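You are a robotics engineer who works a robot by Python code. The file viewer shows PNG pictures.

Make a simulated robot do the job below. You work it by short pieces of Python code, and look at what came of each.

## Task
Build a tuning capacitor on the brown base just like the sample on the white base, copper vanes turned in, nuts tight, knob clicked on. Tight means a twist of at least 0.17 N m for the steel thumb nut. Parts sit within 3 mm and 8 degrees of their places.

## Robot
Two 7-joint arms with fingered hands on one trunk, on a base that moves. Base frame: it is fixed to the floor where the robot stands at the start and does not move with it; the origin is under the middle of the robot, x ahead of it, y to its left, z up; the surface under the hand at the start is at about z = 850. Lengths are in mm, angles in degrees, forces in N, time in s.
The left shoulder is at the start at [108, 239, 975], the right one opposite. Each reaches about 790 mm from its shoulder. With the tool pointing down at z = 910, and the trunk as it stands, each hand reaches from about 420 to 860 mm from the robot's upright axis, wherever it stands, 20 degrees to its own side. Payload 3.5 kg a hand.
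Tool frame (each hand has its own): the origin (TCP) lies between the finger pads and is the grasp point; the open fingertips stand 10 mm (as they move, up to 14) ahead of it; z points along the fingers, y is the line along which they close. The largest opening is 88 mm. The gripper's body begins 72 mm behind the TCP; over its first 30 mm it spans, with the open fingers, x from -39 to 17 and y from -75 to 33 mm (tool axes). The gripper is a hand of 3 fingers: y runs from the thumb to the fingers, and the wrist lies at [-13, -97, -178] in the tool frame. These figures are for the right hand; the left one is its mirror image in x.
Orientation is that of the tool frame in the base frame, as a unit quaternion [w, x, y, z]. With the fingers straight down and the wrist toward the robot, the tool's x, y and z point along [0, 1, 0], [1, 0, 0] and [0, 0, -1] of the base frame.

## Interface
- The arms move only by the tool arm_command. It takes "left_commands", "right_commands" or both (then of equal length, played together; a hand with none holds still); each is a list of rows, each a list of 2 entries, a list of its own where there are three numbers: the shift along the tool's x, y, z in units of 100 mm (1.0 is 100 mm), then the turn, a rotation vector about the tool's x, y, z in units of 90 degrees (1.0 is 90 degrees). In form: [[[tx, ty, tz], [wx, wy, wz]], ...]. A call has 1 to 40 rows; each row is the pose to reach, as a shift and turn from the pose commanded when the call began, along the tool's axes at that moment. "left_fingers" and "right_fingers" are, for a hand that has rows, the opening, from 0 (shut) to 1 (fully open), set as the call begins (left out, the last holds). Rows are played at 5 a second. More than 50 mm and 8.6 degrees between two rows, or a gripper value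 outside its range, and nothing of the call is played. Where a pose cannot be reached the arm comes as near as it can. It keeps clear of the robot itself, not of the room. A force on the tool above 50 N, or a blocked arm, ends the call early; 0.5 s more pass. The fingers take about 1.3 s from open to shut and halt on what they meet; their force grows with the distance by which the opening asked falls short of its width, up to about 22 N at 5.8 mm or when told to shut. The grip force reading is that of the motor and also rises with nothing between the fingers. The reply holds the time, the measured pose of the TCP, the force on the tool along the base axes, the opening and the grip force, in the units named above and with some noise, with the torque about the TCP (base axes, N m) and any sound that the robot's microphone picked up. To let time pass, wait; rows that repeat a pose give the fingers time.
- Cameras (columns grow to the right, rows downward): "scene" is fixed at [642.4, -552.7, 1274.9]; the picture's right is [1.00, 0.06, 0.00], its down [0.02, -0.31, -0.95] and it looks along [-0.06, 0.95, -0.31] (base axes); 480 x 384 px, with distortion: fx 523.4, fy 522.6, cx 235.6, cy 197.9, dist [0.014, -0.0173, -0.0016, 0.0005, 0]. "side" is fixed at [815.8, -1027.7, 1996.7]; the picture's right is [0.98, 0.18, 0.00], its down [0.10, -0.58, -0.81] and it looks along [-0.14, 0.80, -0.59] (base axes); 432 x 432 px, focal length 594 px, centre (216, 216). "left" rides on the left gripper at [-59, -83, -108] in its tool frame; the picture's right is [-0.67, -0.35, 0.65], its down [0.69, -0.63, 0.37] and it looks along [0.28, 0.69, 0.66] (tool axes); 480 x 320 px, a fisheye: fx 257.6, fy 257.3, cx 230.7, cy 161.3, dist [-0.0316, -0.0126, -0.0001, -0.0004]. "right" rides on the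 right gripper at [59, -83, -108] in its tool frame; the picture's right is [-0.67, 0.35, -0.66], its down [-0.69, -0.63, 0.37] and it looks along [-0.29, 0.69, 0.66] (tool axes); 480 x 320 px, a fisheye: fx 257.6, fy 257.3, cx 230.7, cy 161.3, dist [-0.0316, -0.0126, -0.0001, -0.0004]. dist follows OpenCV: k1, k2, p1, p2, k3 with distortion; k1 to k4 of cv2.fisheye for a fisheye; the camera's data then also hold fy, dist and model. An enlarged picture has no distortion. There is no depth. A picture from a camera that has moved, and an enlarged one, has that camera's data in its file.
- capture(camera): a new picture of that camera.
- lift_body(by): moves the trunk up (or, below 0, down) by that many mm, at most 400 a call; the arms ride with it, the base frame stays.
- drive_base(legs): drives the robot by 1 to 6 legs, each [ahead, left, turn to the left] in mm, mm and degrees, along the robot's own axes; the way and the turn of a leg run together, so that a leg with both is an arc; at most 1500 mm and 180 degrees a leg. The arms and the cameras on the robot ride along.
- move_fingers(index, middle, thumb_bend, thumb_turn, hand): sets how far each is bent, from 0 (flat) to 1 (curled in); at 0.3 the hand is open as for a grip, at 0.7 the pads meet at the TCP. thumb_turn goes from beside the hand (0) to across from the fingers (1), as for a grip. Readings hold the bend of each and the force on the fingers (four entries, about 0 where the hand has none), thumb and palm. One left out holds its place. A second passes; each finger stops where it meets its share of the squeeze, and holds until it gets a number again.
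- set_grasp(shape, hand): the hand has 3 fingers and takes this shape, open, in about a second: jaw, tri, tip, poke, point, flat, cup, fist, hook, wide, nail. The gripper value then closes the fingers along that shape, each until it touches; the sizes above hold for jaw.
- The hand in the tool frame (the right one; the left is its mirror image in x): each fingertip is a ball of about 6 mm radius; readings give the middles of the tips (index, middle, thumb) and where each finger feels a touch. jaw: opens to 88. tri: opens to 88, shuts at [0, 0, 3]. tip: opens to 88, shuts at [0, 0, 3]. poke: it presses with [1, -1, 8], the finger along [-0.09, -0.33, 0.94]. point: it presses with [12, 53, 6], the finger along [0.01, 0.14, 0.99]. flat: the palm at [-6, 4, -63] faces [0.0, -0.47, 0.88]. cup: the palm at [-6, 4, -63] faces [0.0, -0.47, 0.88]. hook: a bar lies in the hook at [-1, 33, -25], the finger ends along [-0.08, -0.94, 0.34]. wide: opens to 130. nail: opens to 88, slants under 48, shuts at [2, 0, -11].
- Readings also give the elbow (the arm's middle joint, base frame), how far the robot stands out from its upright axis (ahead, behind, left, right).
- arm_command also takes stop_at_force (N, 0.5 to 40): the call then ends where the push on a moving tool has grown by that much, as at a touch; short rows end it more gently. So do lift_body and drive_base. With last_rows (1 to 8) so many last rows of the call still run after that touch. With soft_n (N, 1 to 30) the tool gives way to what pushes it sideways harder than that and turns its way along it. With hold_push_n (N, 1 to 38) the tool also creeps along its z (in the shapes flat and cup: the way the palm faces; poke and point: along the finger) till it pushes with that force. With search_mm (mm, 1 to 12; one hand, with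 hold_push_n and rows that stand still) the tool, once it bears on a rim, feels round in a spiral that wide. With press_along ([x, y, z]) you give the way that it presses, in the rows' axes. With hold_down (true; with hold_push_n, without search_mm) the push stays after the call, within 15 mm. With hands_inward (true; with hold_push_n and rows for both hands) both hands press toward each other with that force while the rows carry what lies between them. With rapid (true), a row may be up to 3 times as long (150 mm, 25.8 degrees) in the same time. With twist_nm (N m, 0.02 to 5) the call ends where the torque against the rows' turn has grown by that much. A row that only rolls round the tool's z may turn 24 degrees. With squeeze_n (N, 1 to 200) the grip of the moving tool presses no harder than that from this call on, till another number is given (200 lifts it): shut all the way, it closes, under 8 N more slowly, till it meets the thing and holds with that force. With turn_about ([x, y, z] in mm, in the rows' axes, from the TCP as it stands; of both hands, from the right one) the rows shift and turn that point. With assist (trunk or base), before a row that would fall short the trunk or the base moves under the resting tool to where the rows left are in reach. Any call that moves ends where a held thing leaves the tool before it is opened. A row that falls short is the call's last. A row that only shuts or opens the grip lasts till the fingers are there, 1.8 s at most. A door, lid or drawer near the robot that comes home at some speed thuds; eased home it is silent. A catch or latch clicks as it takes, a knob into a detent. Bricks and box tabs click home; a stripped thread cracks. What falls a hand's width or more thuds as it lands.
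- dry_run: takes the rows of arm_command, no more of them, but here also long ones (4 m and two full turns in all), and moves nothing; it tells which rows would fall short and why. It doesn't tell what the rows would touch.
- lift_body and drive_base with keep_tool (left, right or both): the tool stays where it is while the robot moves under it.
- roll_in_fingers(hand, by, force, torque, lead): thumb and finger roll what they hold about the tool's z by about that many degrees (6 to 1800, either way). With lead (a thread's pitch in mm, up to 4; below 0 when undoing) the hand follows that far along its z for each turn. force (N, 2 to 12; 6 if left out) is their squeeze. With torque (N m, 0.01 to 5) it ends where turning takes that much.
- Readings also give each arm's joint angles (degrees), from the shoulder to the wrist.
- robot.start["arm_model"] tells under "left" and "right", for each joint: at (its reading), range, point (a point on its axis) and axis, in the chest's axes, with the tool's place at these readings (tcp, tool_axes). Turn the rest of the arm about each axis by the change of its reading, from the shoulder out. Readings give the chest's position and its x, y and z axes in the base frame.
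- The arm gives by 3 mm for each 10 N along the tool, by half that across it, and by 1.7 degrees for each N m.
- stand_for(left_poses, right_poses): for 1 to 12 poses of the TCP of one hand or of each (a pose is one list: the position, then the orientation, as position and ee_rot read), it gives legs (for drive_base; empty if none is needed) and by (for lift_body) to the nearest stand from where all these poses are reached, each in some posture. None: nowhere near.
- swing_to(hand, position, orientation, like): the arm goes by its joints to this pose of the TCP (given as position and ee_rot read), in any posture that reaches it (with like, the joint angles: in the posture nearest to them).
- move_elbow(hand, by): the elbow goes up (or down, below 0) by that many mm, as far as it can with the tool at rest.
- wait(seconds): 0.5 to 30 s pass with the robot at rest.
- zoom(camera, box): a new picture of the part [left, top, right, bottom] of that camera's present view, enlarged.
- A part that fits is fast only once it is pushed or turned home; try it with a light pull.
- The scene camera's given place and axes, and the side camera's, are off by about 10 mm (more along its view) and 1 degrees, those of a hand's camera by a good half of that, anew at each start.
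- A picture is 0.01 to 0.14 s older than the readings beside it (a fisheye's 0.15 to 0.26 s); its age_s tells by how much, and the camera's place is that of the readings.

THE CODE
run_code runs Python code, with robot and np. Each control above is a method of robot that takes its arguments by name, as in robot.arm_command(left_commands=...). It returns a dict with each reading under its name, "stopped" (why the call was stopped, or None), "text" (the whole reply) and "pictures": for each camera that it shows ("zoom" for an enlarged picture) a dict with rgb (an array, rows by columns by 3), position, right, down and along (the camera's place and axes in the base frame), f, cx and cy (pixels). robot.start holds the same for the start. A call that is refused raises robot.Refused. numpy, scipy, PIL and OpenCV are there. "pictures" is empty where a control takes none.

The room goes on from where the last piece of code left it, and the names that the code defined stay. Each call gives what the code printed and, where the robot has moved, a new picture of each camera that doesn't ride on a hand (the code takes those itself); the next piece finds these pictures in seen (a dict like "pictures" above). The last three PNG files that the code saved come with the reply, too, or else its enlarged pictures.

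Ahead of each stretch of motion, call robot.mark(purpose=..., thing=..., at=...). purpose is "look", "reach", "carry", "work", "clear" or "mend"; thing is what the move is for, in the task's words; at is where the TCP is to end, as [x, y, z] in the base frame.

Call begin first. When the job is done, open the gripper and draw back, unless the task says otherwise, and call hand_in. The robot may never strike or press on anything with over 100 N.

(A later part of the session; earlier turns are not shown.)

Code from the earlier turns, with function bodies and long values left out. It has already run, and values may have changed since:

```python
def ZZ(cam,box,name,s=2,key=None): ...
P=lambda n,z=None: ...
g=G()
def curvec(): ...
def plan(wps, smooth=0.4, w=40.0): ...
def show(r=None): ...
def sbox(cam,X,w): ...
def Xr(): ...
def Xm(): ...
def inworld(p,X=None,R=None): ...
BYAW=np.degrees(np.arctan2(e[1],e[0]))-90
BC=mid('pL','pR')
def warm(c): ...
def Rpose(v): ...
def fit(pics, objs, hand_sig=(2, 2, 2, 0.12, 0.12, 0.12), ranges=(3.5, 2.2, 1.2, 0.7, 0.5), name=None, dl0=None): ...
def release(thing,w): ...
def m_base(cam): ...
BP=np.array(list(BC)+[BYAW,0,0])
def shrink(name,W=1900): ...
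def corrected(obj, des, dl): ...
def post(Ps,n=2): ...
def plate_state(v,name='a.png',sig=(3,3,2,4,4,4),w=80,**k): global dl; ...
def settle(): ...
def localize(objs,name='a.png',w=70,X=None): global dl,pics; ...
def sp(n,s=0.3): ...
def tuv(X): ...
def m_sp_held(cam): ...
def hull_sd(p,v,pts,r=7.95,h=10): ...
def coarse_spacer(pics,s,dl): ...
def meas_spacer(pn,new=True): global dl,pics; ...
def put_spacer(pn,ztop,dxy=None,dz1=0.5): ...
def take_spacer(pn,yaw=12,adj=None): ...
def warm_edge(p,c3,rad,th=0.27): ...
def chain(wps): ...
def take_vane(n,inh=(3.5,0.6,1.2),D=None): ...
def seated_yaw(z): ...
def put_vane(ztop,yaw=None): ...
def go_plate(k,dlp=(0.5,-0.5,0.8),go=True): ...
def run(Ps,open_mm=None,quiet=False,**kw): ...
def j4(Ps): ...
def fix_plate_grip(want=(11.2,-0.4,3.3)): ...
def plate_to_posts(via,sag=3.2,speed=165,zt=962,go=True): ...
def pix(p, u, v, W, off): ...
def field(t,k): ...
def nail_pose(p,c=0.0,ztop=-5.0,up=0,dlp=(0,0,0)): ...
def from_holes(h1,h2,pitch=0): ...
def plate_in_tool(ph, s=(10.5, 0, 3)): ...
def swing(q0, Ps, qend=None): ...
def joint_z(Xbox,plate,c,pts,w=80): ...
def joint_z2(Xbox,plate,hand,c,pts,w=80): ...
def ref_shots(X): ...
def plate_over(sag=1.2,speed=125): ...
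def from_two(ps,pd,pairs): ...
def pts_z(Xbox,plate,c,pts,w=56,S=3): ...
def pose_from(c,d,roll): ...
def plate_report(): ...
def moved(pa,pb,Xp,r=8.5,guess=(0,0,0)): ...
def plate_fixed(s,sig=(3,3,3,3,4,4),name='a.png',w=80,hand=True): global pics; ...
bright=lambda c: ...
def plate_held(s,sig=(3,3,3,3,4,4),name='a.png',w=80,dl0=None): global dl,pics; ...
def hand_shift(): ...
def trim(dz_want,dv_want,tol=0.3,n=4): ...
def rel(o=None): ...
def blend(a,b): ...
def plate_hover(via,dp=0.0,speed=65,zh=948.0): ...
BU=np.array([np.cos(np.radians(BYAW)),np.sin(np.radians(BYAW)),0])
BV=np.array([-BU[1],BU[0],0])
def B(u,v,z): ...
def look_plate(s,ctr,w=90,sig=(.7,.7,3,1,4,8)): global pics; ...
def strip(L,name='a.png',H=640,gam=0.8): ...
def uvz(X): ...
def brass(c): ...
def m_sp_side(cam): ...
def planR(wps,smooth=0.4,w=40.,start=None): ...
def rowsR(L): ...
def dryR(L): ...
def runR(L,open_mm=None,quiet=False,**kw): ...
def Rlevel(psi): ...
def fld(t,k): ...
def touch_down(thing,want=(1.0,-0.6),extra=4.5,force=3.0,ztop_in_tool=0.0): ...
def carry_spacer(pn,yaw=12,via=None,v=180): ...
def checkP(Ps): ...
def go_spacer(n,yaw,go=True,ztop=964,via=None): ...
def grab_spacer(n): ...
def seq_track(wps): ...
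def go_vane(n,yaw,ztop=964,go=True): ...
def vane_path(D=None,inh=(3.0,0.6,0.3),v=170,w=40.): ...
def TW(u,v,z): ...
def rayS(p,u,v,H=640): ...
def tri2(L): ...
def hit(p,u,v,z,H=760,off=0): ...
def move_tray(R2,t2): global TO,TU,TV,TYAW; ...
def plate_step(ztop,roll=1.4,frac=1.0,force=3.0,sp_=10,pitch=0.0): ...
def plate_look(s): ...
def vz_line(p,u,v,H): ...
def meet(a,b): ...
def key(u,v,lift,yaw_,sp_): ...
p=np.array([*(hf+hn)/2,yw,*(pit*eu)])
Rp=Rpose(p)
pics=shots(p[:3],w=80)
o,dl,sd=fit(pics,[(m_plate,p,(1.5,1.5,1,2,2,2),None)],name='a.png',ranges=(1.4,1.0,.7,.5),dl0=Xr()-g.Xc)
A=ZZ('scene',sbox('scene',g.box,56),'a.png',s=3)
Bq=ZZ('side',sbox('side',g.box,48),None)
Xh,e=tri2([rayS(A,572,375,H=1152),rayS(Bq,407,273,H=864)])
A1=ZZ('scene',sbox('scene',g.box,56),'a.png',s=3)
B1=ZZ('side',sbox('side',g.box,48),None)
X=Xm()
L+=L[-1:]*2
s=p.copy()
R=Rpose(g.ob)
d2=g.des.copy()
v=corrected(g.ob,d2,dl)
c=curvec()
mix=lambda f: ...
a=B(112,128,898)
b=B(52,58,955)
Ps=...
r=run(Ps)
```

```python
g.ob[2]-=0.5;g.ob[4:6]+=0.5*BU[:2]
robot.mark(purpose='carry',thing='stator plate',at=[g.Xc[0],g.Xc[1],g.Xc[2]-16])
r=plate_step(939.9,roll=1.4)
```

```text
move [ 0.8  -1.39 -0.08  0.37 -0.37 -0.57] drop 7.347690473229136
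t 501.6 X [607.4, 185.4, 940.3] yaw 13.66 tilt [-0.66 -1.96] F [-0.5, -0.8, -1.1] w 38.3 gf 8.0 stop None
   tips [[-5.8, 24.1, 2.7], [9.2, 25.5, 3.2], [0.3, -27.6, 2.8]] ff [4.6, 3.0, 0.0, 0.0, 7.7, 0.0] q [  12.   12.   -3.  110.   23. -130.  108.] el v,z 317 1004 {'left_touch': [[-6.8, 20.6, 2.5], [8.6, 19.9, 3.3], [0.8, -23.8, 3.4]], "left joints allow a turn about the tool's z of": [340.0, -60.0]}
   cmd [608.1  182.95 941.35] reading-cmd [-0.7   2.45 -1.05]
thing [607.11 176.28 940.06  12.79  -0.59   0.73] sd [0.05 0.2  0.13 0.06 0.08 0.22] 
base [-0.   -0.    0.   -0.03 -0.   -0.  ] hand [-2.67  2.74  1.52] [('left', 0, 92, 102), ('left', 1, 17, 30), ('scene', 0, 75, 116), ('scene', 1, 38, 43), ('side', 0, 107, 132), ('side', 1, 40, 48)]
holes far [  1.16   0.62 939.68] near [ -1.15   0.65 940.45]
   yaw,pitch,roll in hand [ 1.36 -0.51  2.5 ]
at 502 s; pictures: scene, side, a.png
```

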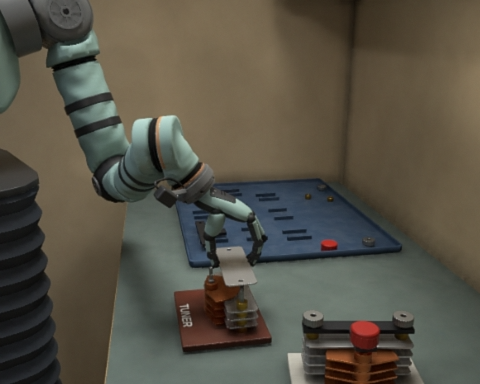

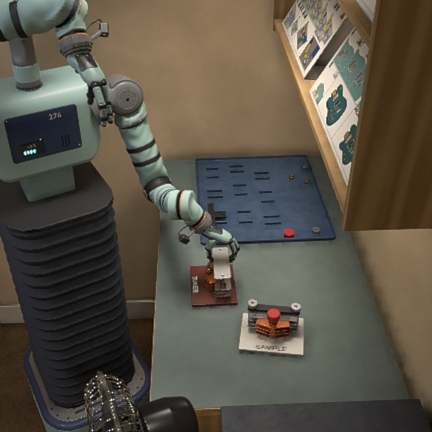

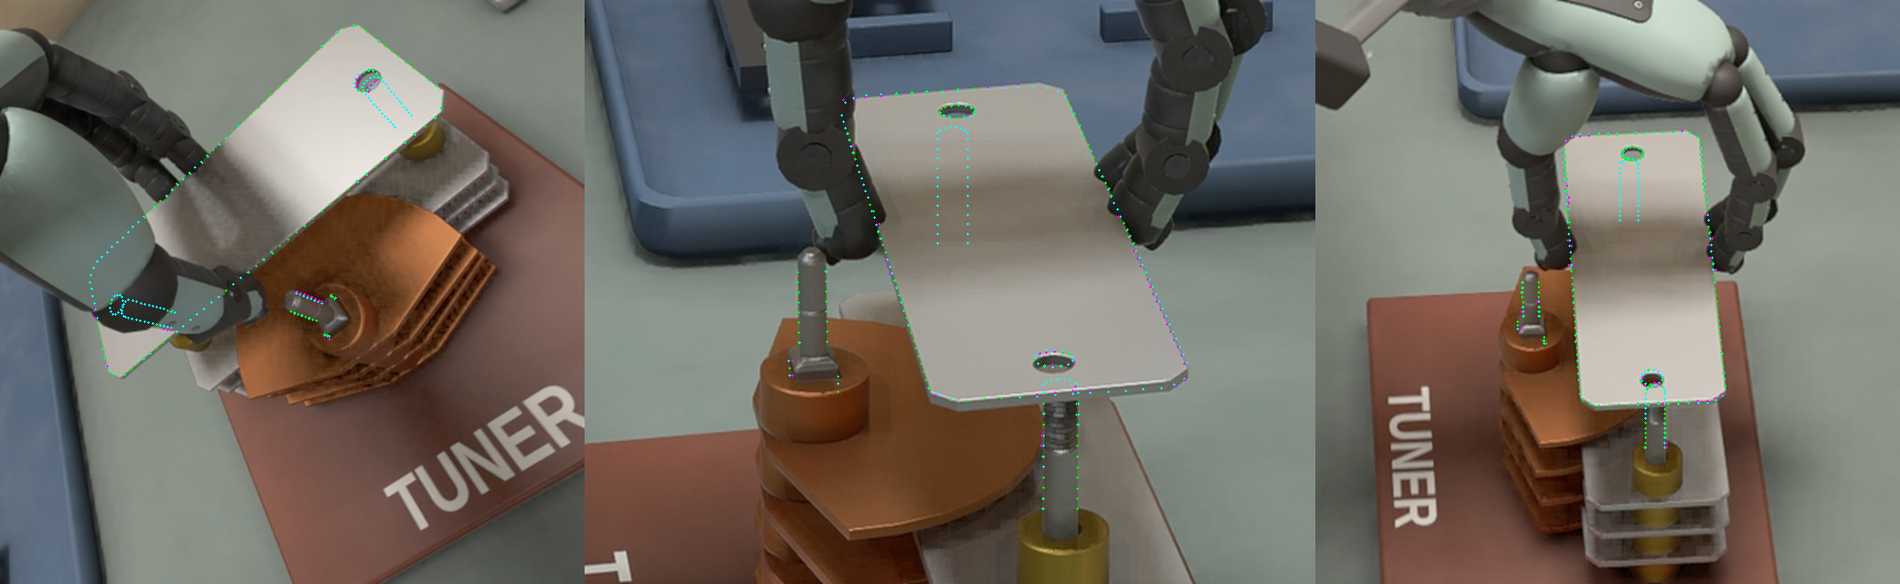

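```python
import inspect
print(g.Xc, Xr(), g.ob)
```

```text
[608.1  182.95 941.35] [607.4 185.4 940.3] [607.11 176.28 940.06  12.79  -0.59   0.73]
at 502 s; pictures: none, as the robot has not moved
```

```python
r=plate_step(933.5,frac=0.9,sp_=7,force=3.0)
```

```text
move [-0.02 -0.6   0.06  1.09  0.27  0.57] drop 6.563627467886818
t 503.4 X [608.1, 184.0, 934.3] yaw 14.96 tilt [-0.31 -1.35] F [-1.1, 1.7, 0.2] w 37.9 gf 7.5 stop None
   tips [[-5.8, 24.1, 2.7], [8.3, 24.6, 2.4], [-0.2, -27.5, 2.9]] ff [4.4, 2.9, 0.0, 0.1, 7.9, 0.1] q [  12.   11.   -3.  109.   22. -130.  109.] el v,z 316 1004 {'left_touch': [[-6.3, 20.2, 2.4], [8.4, 20.4, 3.7], [-0.3, -23.3, 3.6]], "left joints allow a turn about the tool's z of": [340.0, -60.0]}
   cmd [608.08 182.35 934.84] reading-cmd [ 0.02  1.65 -0.54]
thing [607.7  175.59 933.17  13.89  -1.54   0.92] sd [0.05 0.16 0.11 0.07 0.08 0.2 ] 
base [-0.02 -0.02 -0.04 -0.03 -0.    0.  ] hand [-2.03  2.74  1.04] [('left', 0, 101, 106), ('left', 1, 32, 39), ('scene', 0, 90, 111), ('scene', 1, 47, 55), ('side', 0, 101, 132), ('side', 1, 46, 55)]
holes far [  0.52  -0.19 931.97] near [  0.29  -0.16 934.36]
   yaw,pitch,roll in hand [1.34 0.72 2.42]
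at 503 s; pictures: scene, side, a.png
```

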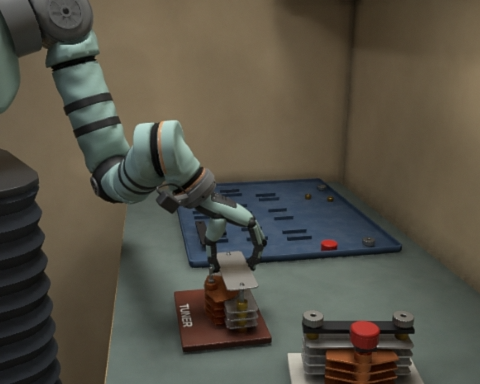

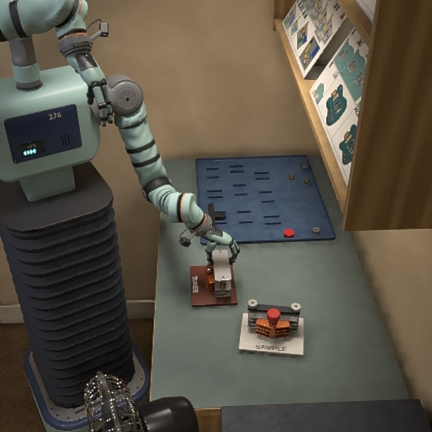

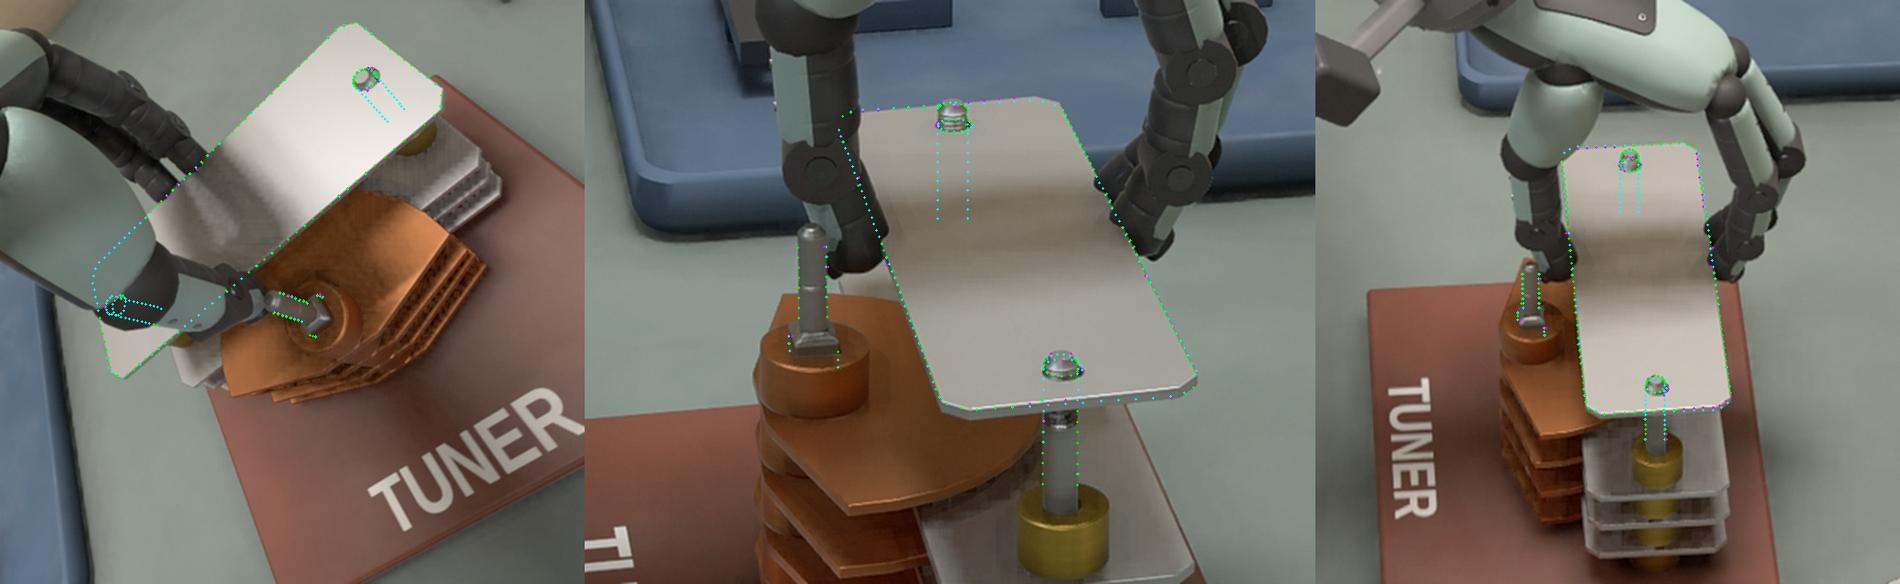

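```python
r=plate_step(931.5,frac=0.8,sp_=7,force=3.0,roll=0.7)
```

```text
move [-0.38  0.    0.18  0.08  1.1  -0.19] drop 1.6666149540446895
t 504.4 X [609.0, 183.2, 931.5] yaw 14.79 tilt [ 0.46 -1.66] F [0.5, 1.9, 0.3] w 37.9 gf 7.5 stop None
   tips [[-5.8, 24.1, 2.7], [9.2, 24.9, 2.7], [-0.2, -27.5, 2.9]] ff [5.0, 3.3, 0.0, 0.1, 7.7, 0.1] q [  12.   11.   -3.  108.   21. -130.  109.] el v,z 312 1005 {'left_touch': [[-5.6, 20.2, 3.4], [8.2, 20.5, 2.5], [0.4, -23.9, 3.6]], "left joints allow a turn about the tool's z of": [340.0, -60.0]}
   cmd [607.7  182.35 933.35] reading-cmd [ 1.3   0.85 -1.85]
thing [607.44 175.36 931.78  14.15   0.36   0.55] sd [0.04 0.15 0.11 0.06 0.08 0.22] 
base [ 0.02 -0.04 -0.03 -0.01 -0.   -0.  ] hand [-2.29  2.5   1.63] [('left', 0, 97, 105), ('left', 1, 31, 39), ('scene', 0, 76, 113), ('scene', 1, 47, 56), ('side', 0, 105, 129), ('side', 1, 50, 59)]
holes far [ -0.01  -0.34 932.24] near [  0.22  -0.33 931.33]
   yaw,pitch,roll in hand [ 1.2  -0.02  2.05]
at 504 s; pictures: scene, side, a.png
```

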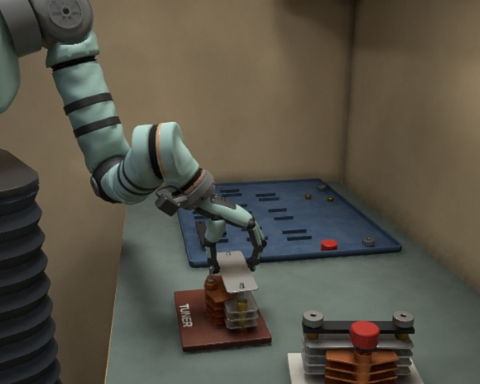

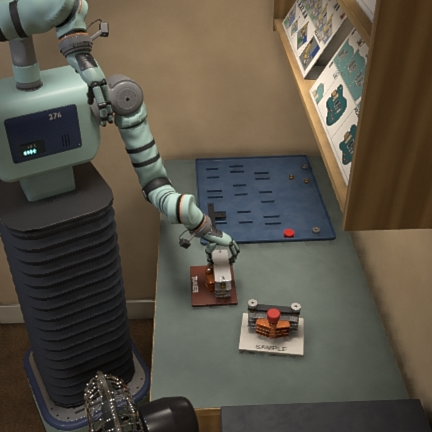

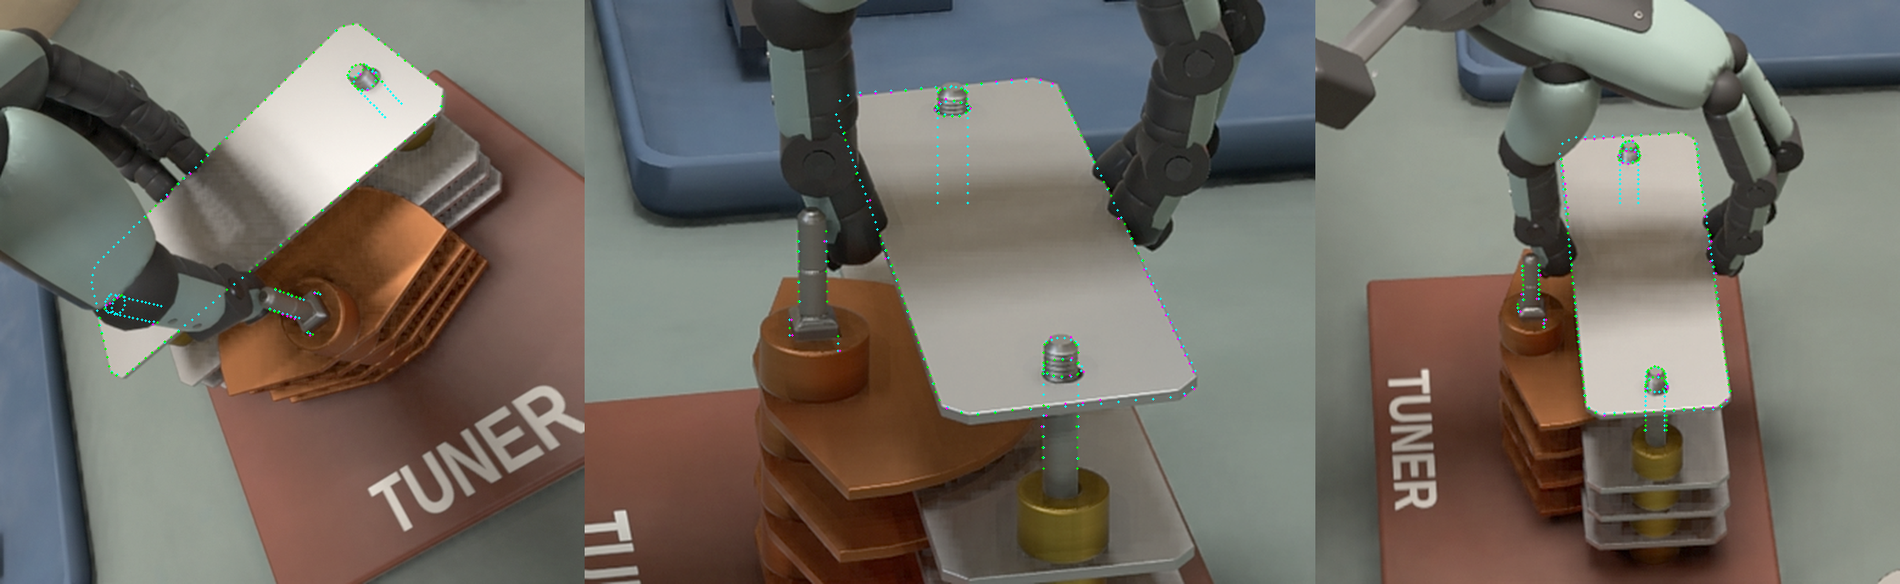

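```python
release('stator plate',50)
print(g.r['text'][-400:])
o=look_plate(np.array([*BC[:2],910.6,BYAW,0,0]),B(0,-10,920))
```

```text
5, 34.4, -94.2, 71.7, -99.6, 101.6, -146.0]
right_elbow: [38.0, 3.4, 1568.8]
left joints allow a turn about the tool's z of: [340.0, -60.0]
trunk travel left (down, up): [-363.0, 92.0]
robot x, y, heading: [80.0, 299.6, -50.5]
stands out: [493.0, 253.0, 393.0, 296.0]
chest position: [65.2, 315.1, 1286.9]
chest axes: [[0.6369, -0.7705, -0.0258], [0.7708, 0.6371, -0.0009], [0.0171, -0.0193, 0.9997]]
[607.2  175.64 910.74  13.74  -0.83   0.52] [('scene', 0, 97, 113), ('scene', 1, 73, 80), ('side', 0, 118, 132), ('side', 1, 78, 82)] 
holes far [594.41 227.9  910.1 ] near [619.98 123.39 911.39] pitch,roll [-0.69  0.7 ]
at 506 s; pictures: scene, side, a.png
```

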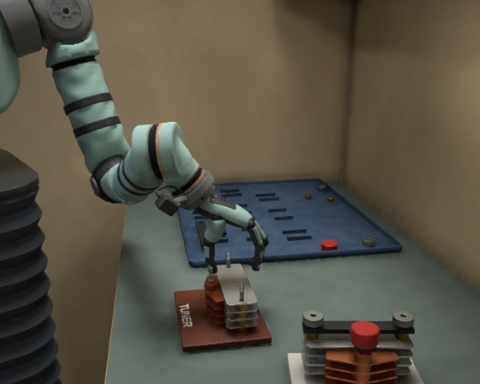

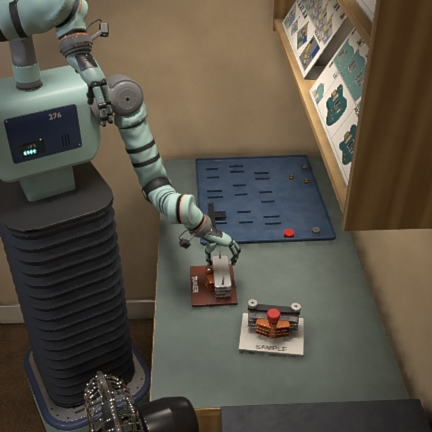

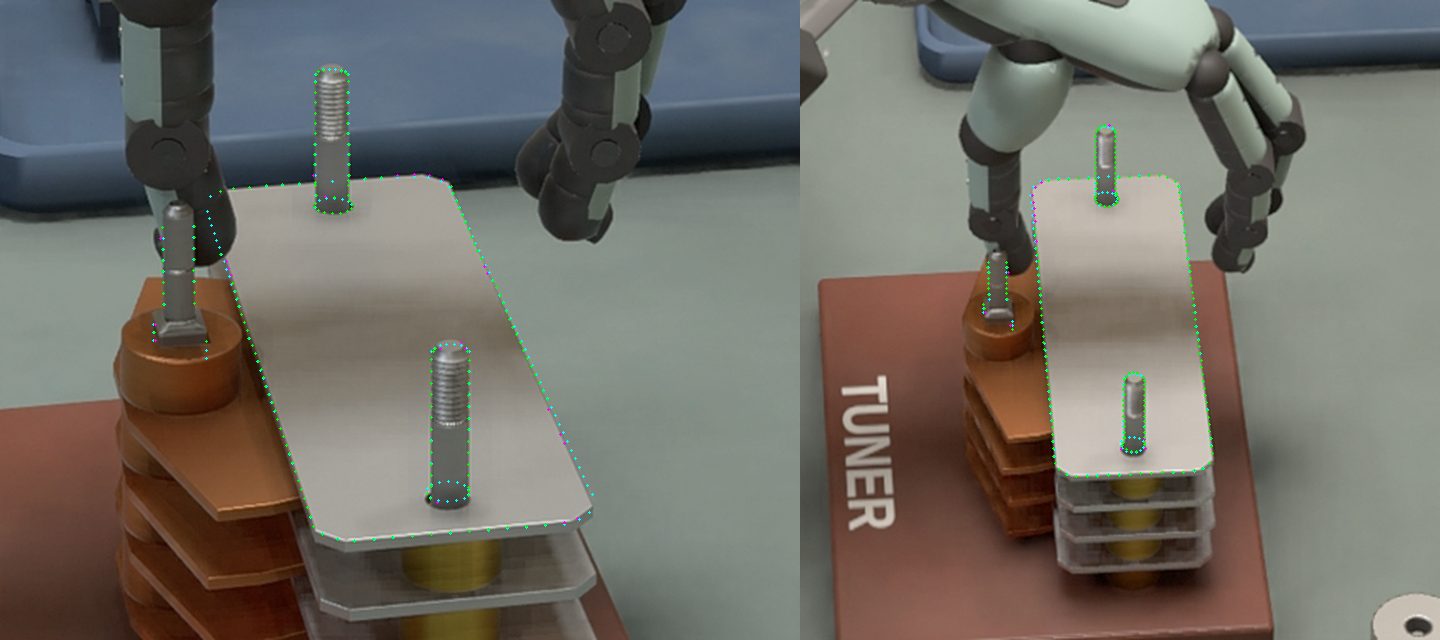

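```python
g.Xc=Xr()+[0.3,-0.8,-0.5]
go_spacer('S9',12,ztop=962)
```

```text
20 every row is in reach j4 max 121 j6 min -134 j7 max 109 el v max 590 end [-25.  51.  40.  51.  71. -46.  10.]
t 510.5 X [761.4, 759.1, 870.9] yaw 11.61 tilt [ 0.02 -0.16] F [-0.2, -0.1, -0.3] w 25.6 gf 0.0 stop None
   tips [[-5.4, 18.5, 3.6], [9.0, 20.2, 3.8], [0.1, -21.4, 2.9]] ff [0.1, 0.0, 0.0, 0.0, 0.0, 0.1] q [-25.  50.  43.  52.  70. -48.  10.] el v,z 560 1125 {"left joints allow a turn about the tool's z of": [30.0, -80.0]}
   cmd [759.88 758.94 869.  ] reading-cmd [1.52 0.16 1.9 ]
hand [ 2.94  0.21  2.51 -0.   -0.   -0.  ] sd [0.75 0.67 1.08] reading [1.52 0.16 1.9 ] 
thing [759.13 760.59 865.87  -0.     0.    -0.  ] [('left', 0, 27, 27), ('scene', 0, 38, 47), ('side', 0, 42, 48)]
in tool [ 2.17 -3.31  5.64] by reading [ 1.93 -1.91  5.03]
at 511 s; pictures: scene, side, a.png
```

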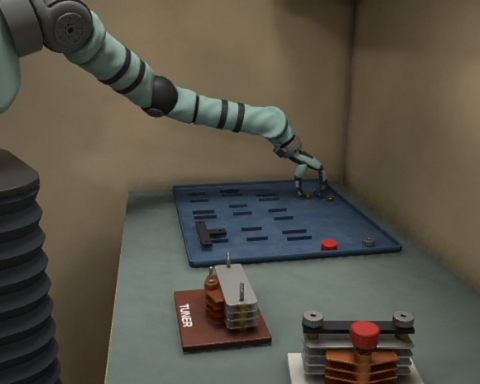

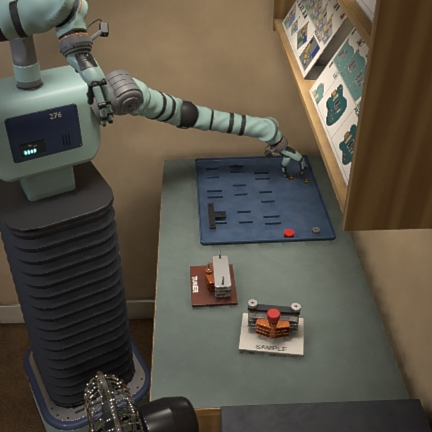

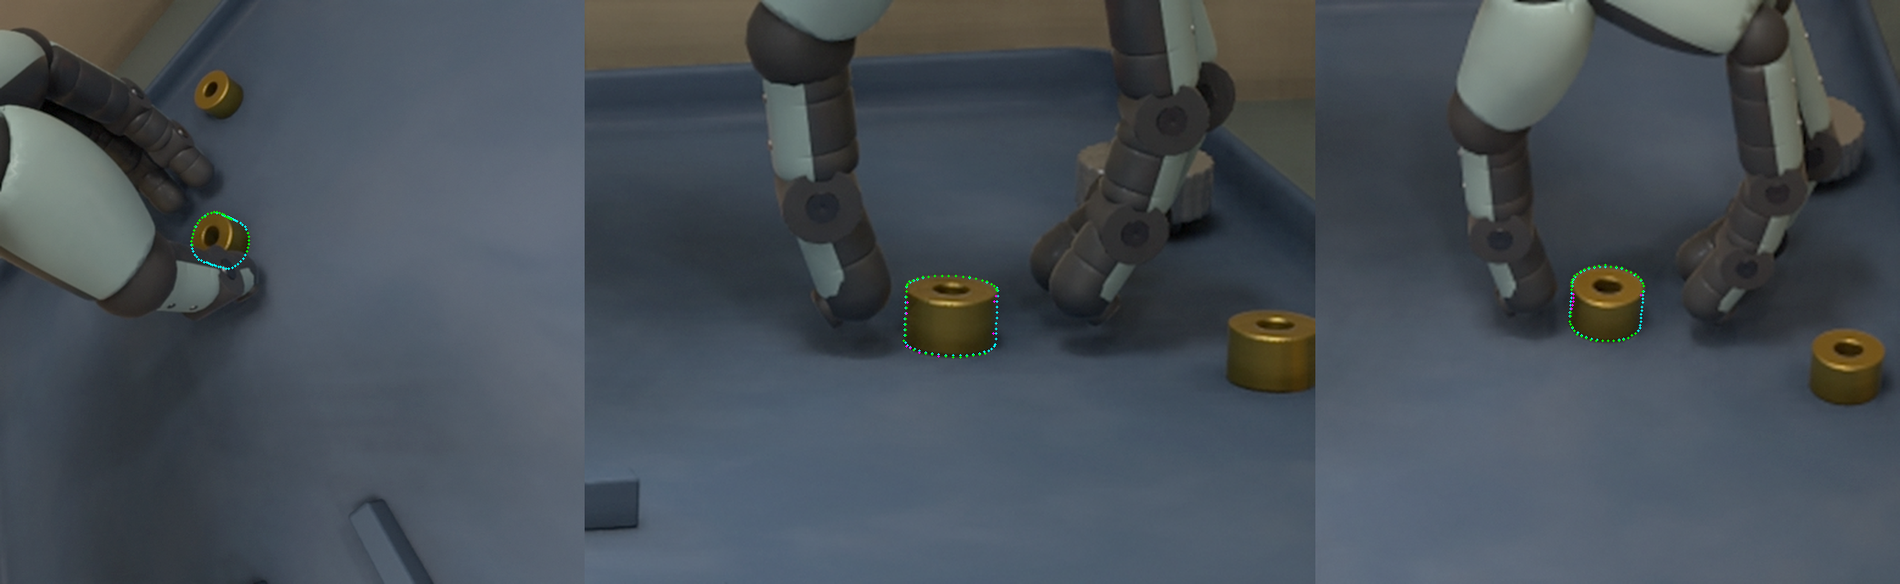

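```python
g.it=np.array([2.1,-2.9,5.4]);g.zlo=913
if grab_spacer('S9'): carry_spacer('pR')
```

```text
t 512.1 X [759.9, 758.7, 865.8] yaw 11.61 tilt [ 0.02 -0.16] F [0.4, 0.9, 0.7] w 25.5 gf 0.1 stop stopped in row 5 (left hand): the force on the tool changed by as much as was asked; the commanded pose now lies on the row's line, as far along as the tool got
   tips [[-5.4, 18.5, 3.6], [9.0, 20.2, 3.8], [0.0, -19.9, 3.7]] ff [0.1, 0.0, 0.0, 0.0, 0.5, 0.1] q [-24.  50.  43.  52.  70. -47.   9.] el v,z 561 1125 {'left_touch': [None, None, [-2.9, -23.9, 9.8]], "left joints allow a turn about the tool's z of": [20.0, -80.0], 'stopped in row 5 (left hand)': "the force on the tool changed by as much as was asked; the commanded pose now lies on the row's line, as far along as the tool got"}
   cmd [759.9 758.7 865.8] reading-cmd [ 2.5  -0.84  6.7 ]
t 513.6 X [759.8, 758.7, 865.8] yaw 11.61 tilt [ 0.02 -0.16] F [0.0, -0.6, 0.4] w 6.9 gf 7.4 stop None
   tips [[-4.8, 9.5, 2.8], [8.9, 10.6, 4.3], [0.2, -10.3, 2.5]] ff [3.8, 3.6, 0.0, 0.0, 6.8, 0.1] q [-24.  50.  43.  52.  70. -47.   9.] el v,z 561 1125 {'left_mean force': [0.06, -0.16, 0.87], 'left_touch': [[-3.8, 6.1, 3.7], [7.7, 7.5, 3.3], [0.8, -7.2, 3.4]], 'right_mean force': [0.01, -0.08, 0.17], "left joints allow a turn about the tool's z of": [20.0, -80.0]}
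   cmd [757.4  759.54 864.8 ] reading-cmd [ 2.4  -0.84  1.  ]
27 every row is in reach 119.0
t 519.7 X [619.0, 122.3, 951.2] yaw 11.77 tilt [-0.23 -0.11] F [-0.6, 0.7, -0.8] w 8.1 gf 6.8 stop None
   tips [[-5.3, 6.1, 2.2], [9.7, 11.5, 3.1], [-1.4, -10.1, 1.4]] ff [2.8, 5.3, 0.0, 0.1, 6.2, 0.1] q [  23.   13.   -7.   99.   29. -133.  114.] el v,z 267 1026 {'left_mean force': [0.03, 0.07, -0.39], 'left_touch': [[-2.0, 5.4, 3.7], [7.8, 8.5, 2.7], [1.4, -6.2, 2.4]], 'right_mean force': [-0.01, 0.22, 0.07], "left joints allow a turn about the tool's z of": [330.0, -80.0]}
   cmd [621.31 119.14 950.5 ] reading-cmd [-2.31  3.16  0.7 ]
hand [-4.5  -2.43  0.46] [0.34 0.36 0.57] coarse [617.43 120.31 955.65]
spacer [617.62 120.04 955.18  -0.    -1.58   1.14] sd [0.12 0.24 0.14 0.01 0.64 1.12] 
base [ 0.06 -0.01 -0.06 -0.03  0.    0.  ] hand [-4.66 -2.6   0.55] [('left', 0, 3, 3), ('left', 1, 8, 11), ('scene', 0, 32, 33), ('scene', 1, 26, 28), ('side', 0, 12, 15), ('side', 1, 47, 52), ('left', 0, 7, 7), ('left', 1, 44, 60)] 
in tool [ 3.22  1.68 -4.12] post-bottom [ 2.88  3.69 -8.91] coarse [  2.87   3.15 -19.38]
at 520 s; pictures: scene, side, a.png
```

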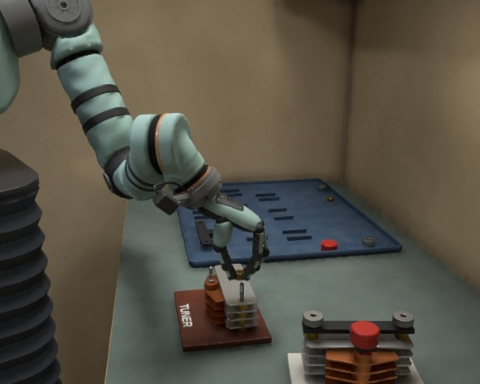

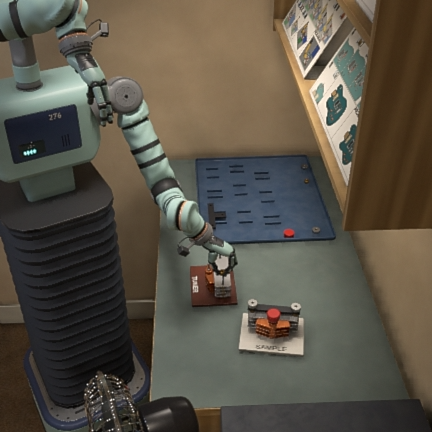

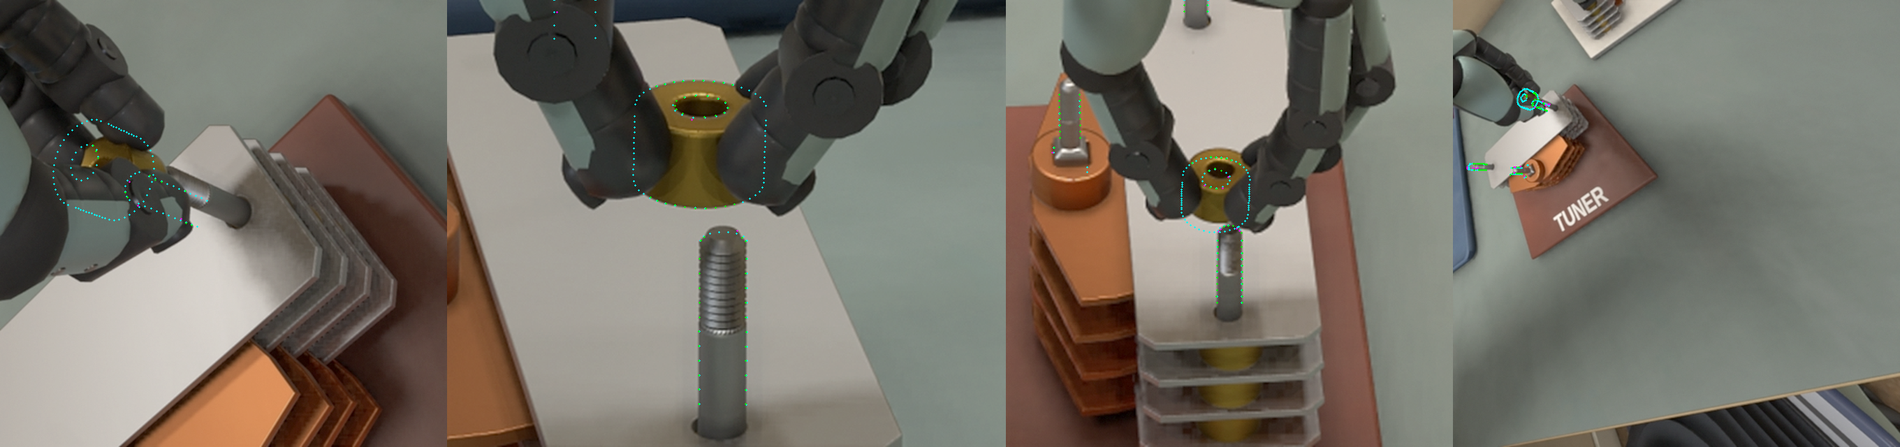

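```python
def meas2(pn,s=None,new=False):
    global dl,pics
    if new: pics=[inworld(ZZ('left',[205,150,325,270],None)),ZZ('scene',sbox('scene',P(pn,938),50),None),ZZ('side',sbox('side',P(pn,940),40),None),inworld(ZZ('left',[200,100,480,320],None))]
    if s is None: s=list(Xr()+[-0.5,0,0]+g.Rc@[3.2,1.2,-3])+[0,0,0]
    o,_,sd=fit(pics[1:3],[(m_sp_held,s,(2,2,2,.01,2,2),warm),(m_base,BP,(.1,.1,.1,.1,.01,.01),None)],name='a.png',ranges=(2,1.4,1,0.7,0.5,0.4));shrink('a.png')
    ob=o[0];bot=ob[:3]+Rpose(ob)@[0,0,-10]
    print('spacer',ob,'sd',sd[6:12],'\nbase',o[1]-BP,g.fitinfo,'\nin tool (reading)',(ob[:3]-Xr())@g.Rc,'post-bottom',P(pn)-bot)
    g.ob=ob;g.bot=bot;return ob
meas2('pR')
```

```text
spacer [617.38 127.17 951.65   0.    -0.93   0.77] sd [0.1  0.25 0.16 0.01 0.65 1.11] 
base [ 0.06 -0.   -0.05 -0.02  0.    0.  ] [('scene', 0, 30, 33), ('scene', 1, 26, 27), ('side', 0, 31, 34), ('side', 1, 47, 52)] 
in tool (reading) [ 5.1  -0.57 -0.45] post-bottom [ 3.05 -3.55 -5.38]
at 520 s; pictures: a.png
```

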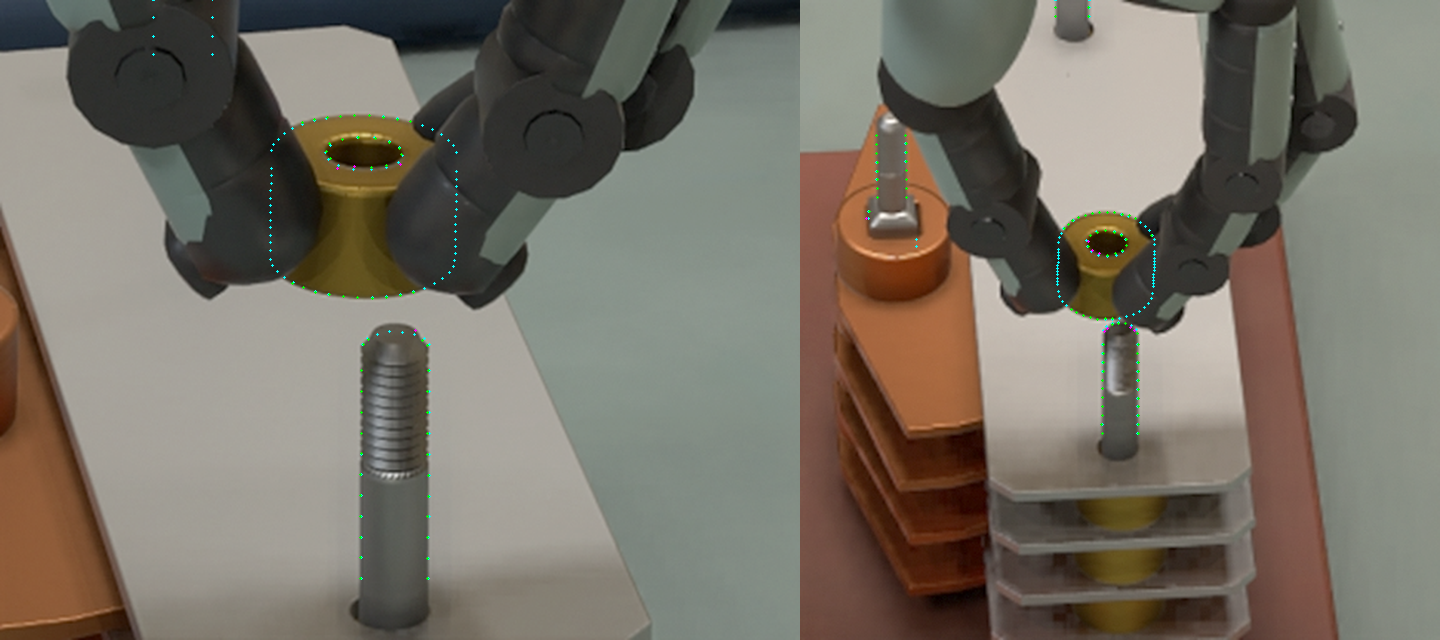

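```python
print(put_spacer('pR',921.6))
```

```text
t 522.4 X [621.6, 117.2, 921.1] yaw 11.77 tilt [-0.16 -0.02] F [-0.4, -0.1, 0.6] w 7.9 gf 9.2 stop None
   tips [[-5.3, 6.1, 2.2], [8.6, 10.9, 2.7], [-0.1, -10.4, 2.3]] ff [3.7, 7.5, 0.0, 0.0, 7.8, 0.0] q [  23.   16.  -11.   94.   28. -126.  116.] el v,z 274 1030 {'left_touch': [[-0.3, 4.5, 3.7], [7.9, 7.6, 3.5], [1.9, -5.0, 1.9]], "left joints allow a turn about the tool's z of": [330.0, -80.0]}
   cmd [624.32 115.54 920.75] reading-cmd [-2.72  1.66  0.35]
zend 920.7523611616343
True
at 522 s; pictures: scene, side, a.png
```

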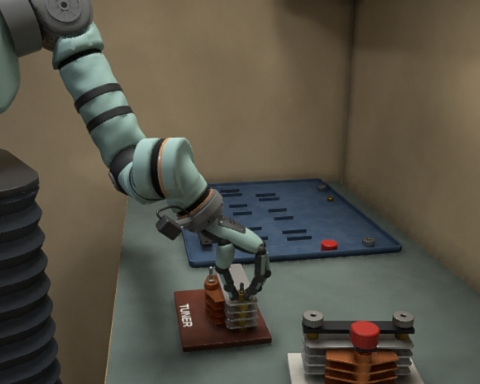

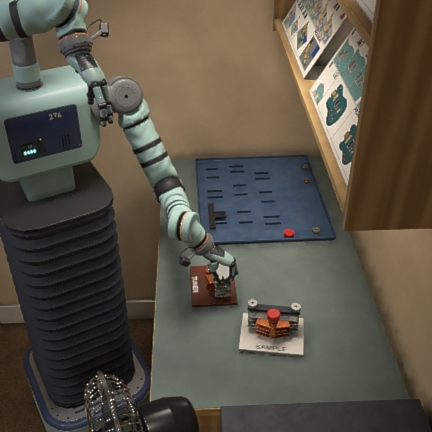

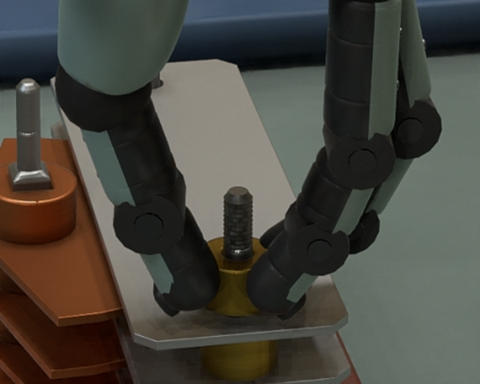

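```python
release('spacer',27)
g.Xc=Xr()+[0.3,-0.8,-0.5]
go_spacer('S10',12,ztop=962)
```

```text
22 every row is in reach j4 max 113 j6 min -133 j7 max 116 el v max 566 end [ -7.  60.  31.  27.  77. -42.  -3.]
t 528.7 X [818.4, 743.0, 869.9] yaw 11.61 tilt [-0.13 -0.34] F [-2.6, -2.2, 3.2] w 26.0 gf 0.1 stop None
   tips [[-5.2, 18.1, 3.2], [8.9, 16.6, 2.3], [0.2, -20.8, 3.5]] ff [1.1, 4.4, 0.0, 0.0, 0.0, 0.0] q [ -6.  60.  35.  25.  76. -43.  -6.] el v,z 494 1149 {'left_touch': [[-2.0, 25.3, 5.5], [8.3, 23.8, 4.6], None], "left joints allow a turn about the tool's z of": [0.0, 0.0]}
   cmd [814.21 741.89 869.  ] reading-cmd [4.19 1.11 0.9 ]
hand [ 4.55 -0.25  2.13 -0.   -0.   -0.  ] sd [0.85 0.76 1.21] reading [4.19 1.11 0.9 ] 
thing [813.59 743.66 865.86   0.     0.    -0.  ] [('left', 0, 23, 26), ('scene', 0, 31, 46), ('side', 0, 40, 46)]
in tool [ 3.06 -4.64  5.26] by reading [ 1.64 -4.57  4.04]
at 529 s; pictures: scene, side, a.png
```

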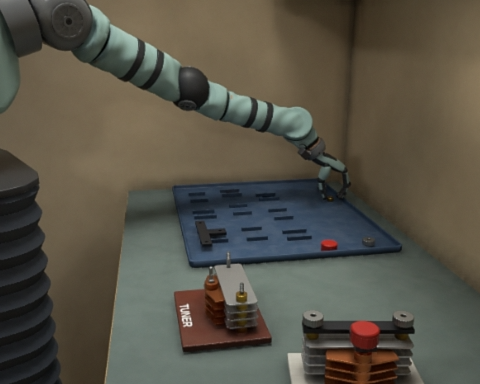

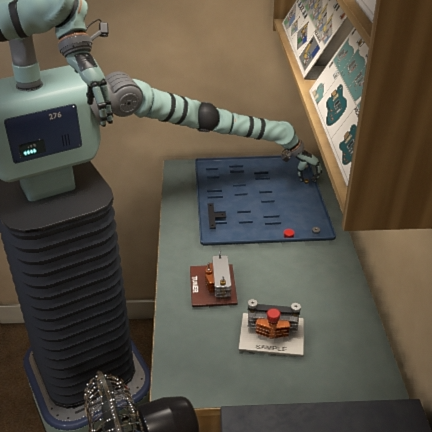

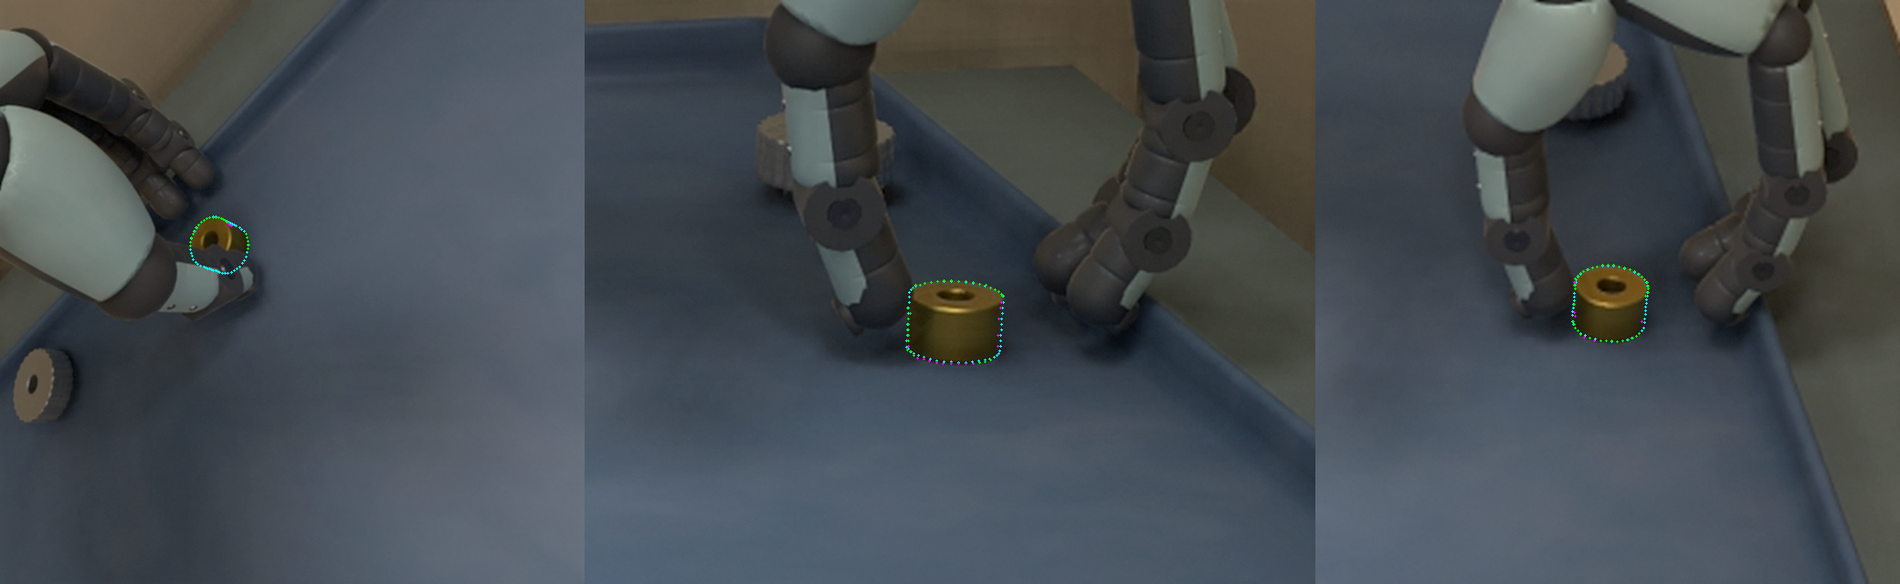

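```python
d=g.Rc@np.array([1.3,-4.2,0.5]);X=Xm()+d
robot.mark(purpose='reach',thing='spacer',at=[X[0],X[1],865])
run(post(plan([(X[0],X[1],X[2],None,15)],smooth=0.2),1),open_mm=21)
o=localize([sp('S10',0.5)],w=50);g.it=(o[0][:3]-g.Xc-dl[:3])@g.Rc;print('in tool',g.it,'by reading',(o[0][:3]-Xr())@g.Rc)
```

```text
t 530.5 X [812.6, 741.6, 869.0] yaw 11.77 tilt [0. 0.] F [-0.7, -0.2, 0.5] w 21.2 gf 0.1 stop None
   tips [[-4.5, 17.6, 3.1], [8.5, 16.7, 3.6], [0.5, -18.5, 2.4]] ff [0.0, 0.2, 0.0, 0.0, 0.1, 0.0] q [-10.  58.  35.  31.  75. -44.  -1.] el v,z 511 1143 {"left joints allow a turn about the tool's z of": [0.0, 0.0]}
   cmd [809.83 742.28 868.5 ] reading-cmd [ 2.77 -0.68  0.5 ]
hand [ 3.99 -1.82  1.68 -0.   -0.01 -0.  ] sd [0.79 0.68 1.04] reading [ 2.77 -0.68  0.5 ] 
thing [816.32 745.34 866.     0.     0.    -0.  ] [('left', 0, 29, 33), ('scene', 0, 38, 47), ('side', 0, 41, 51)]
in tool [4.25 3.46 4.18] by reading [2.88 4.42 3.  ]
at 531 s; pictures: scene, side, a.png
```

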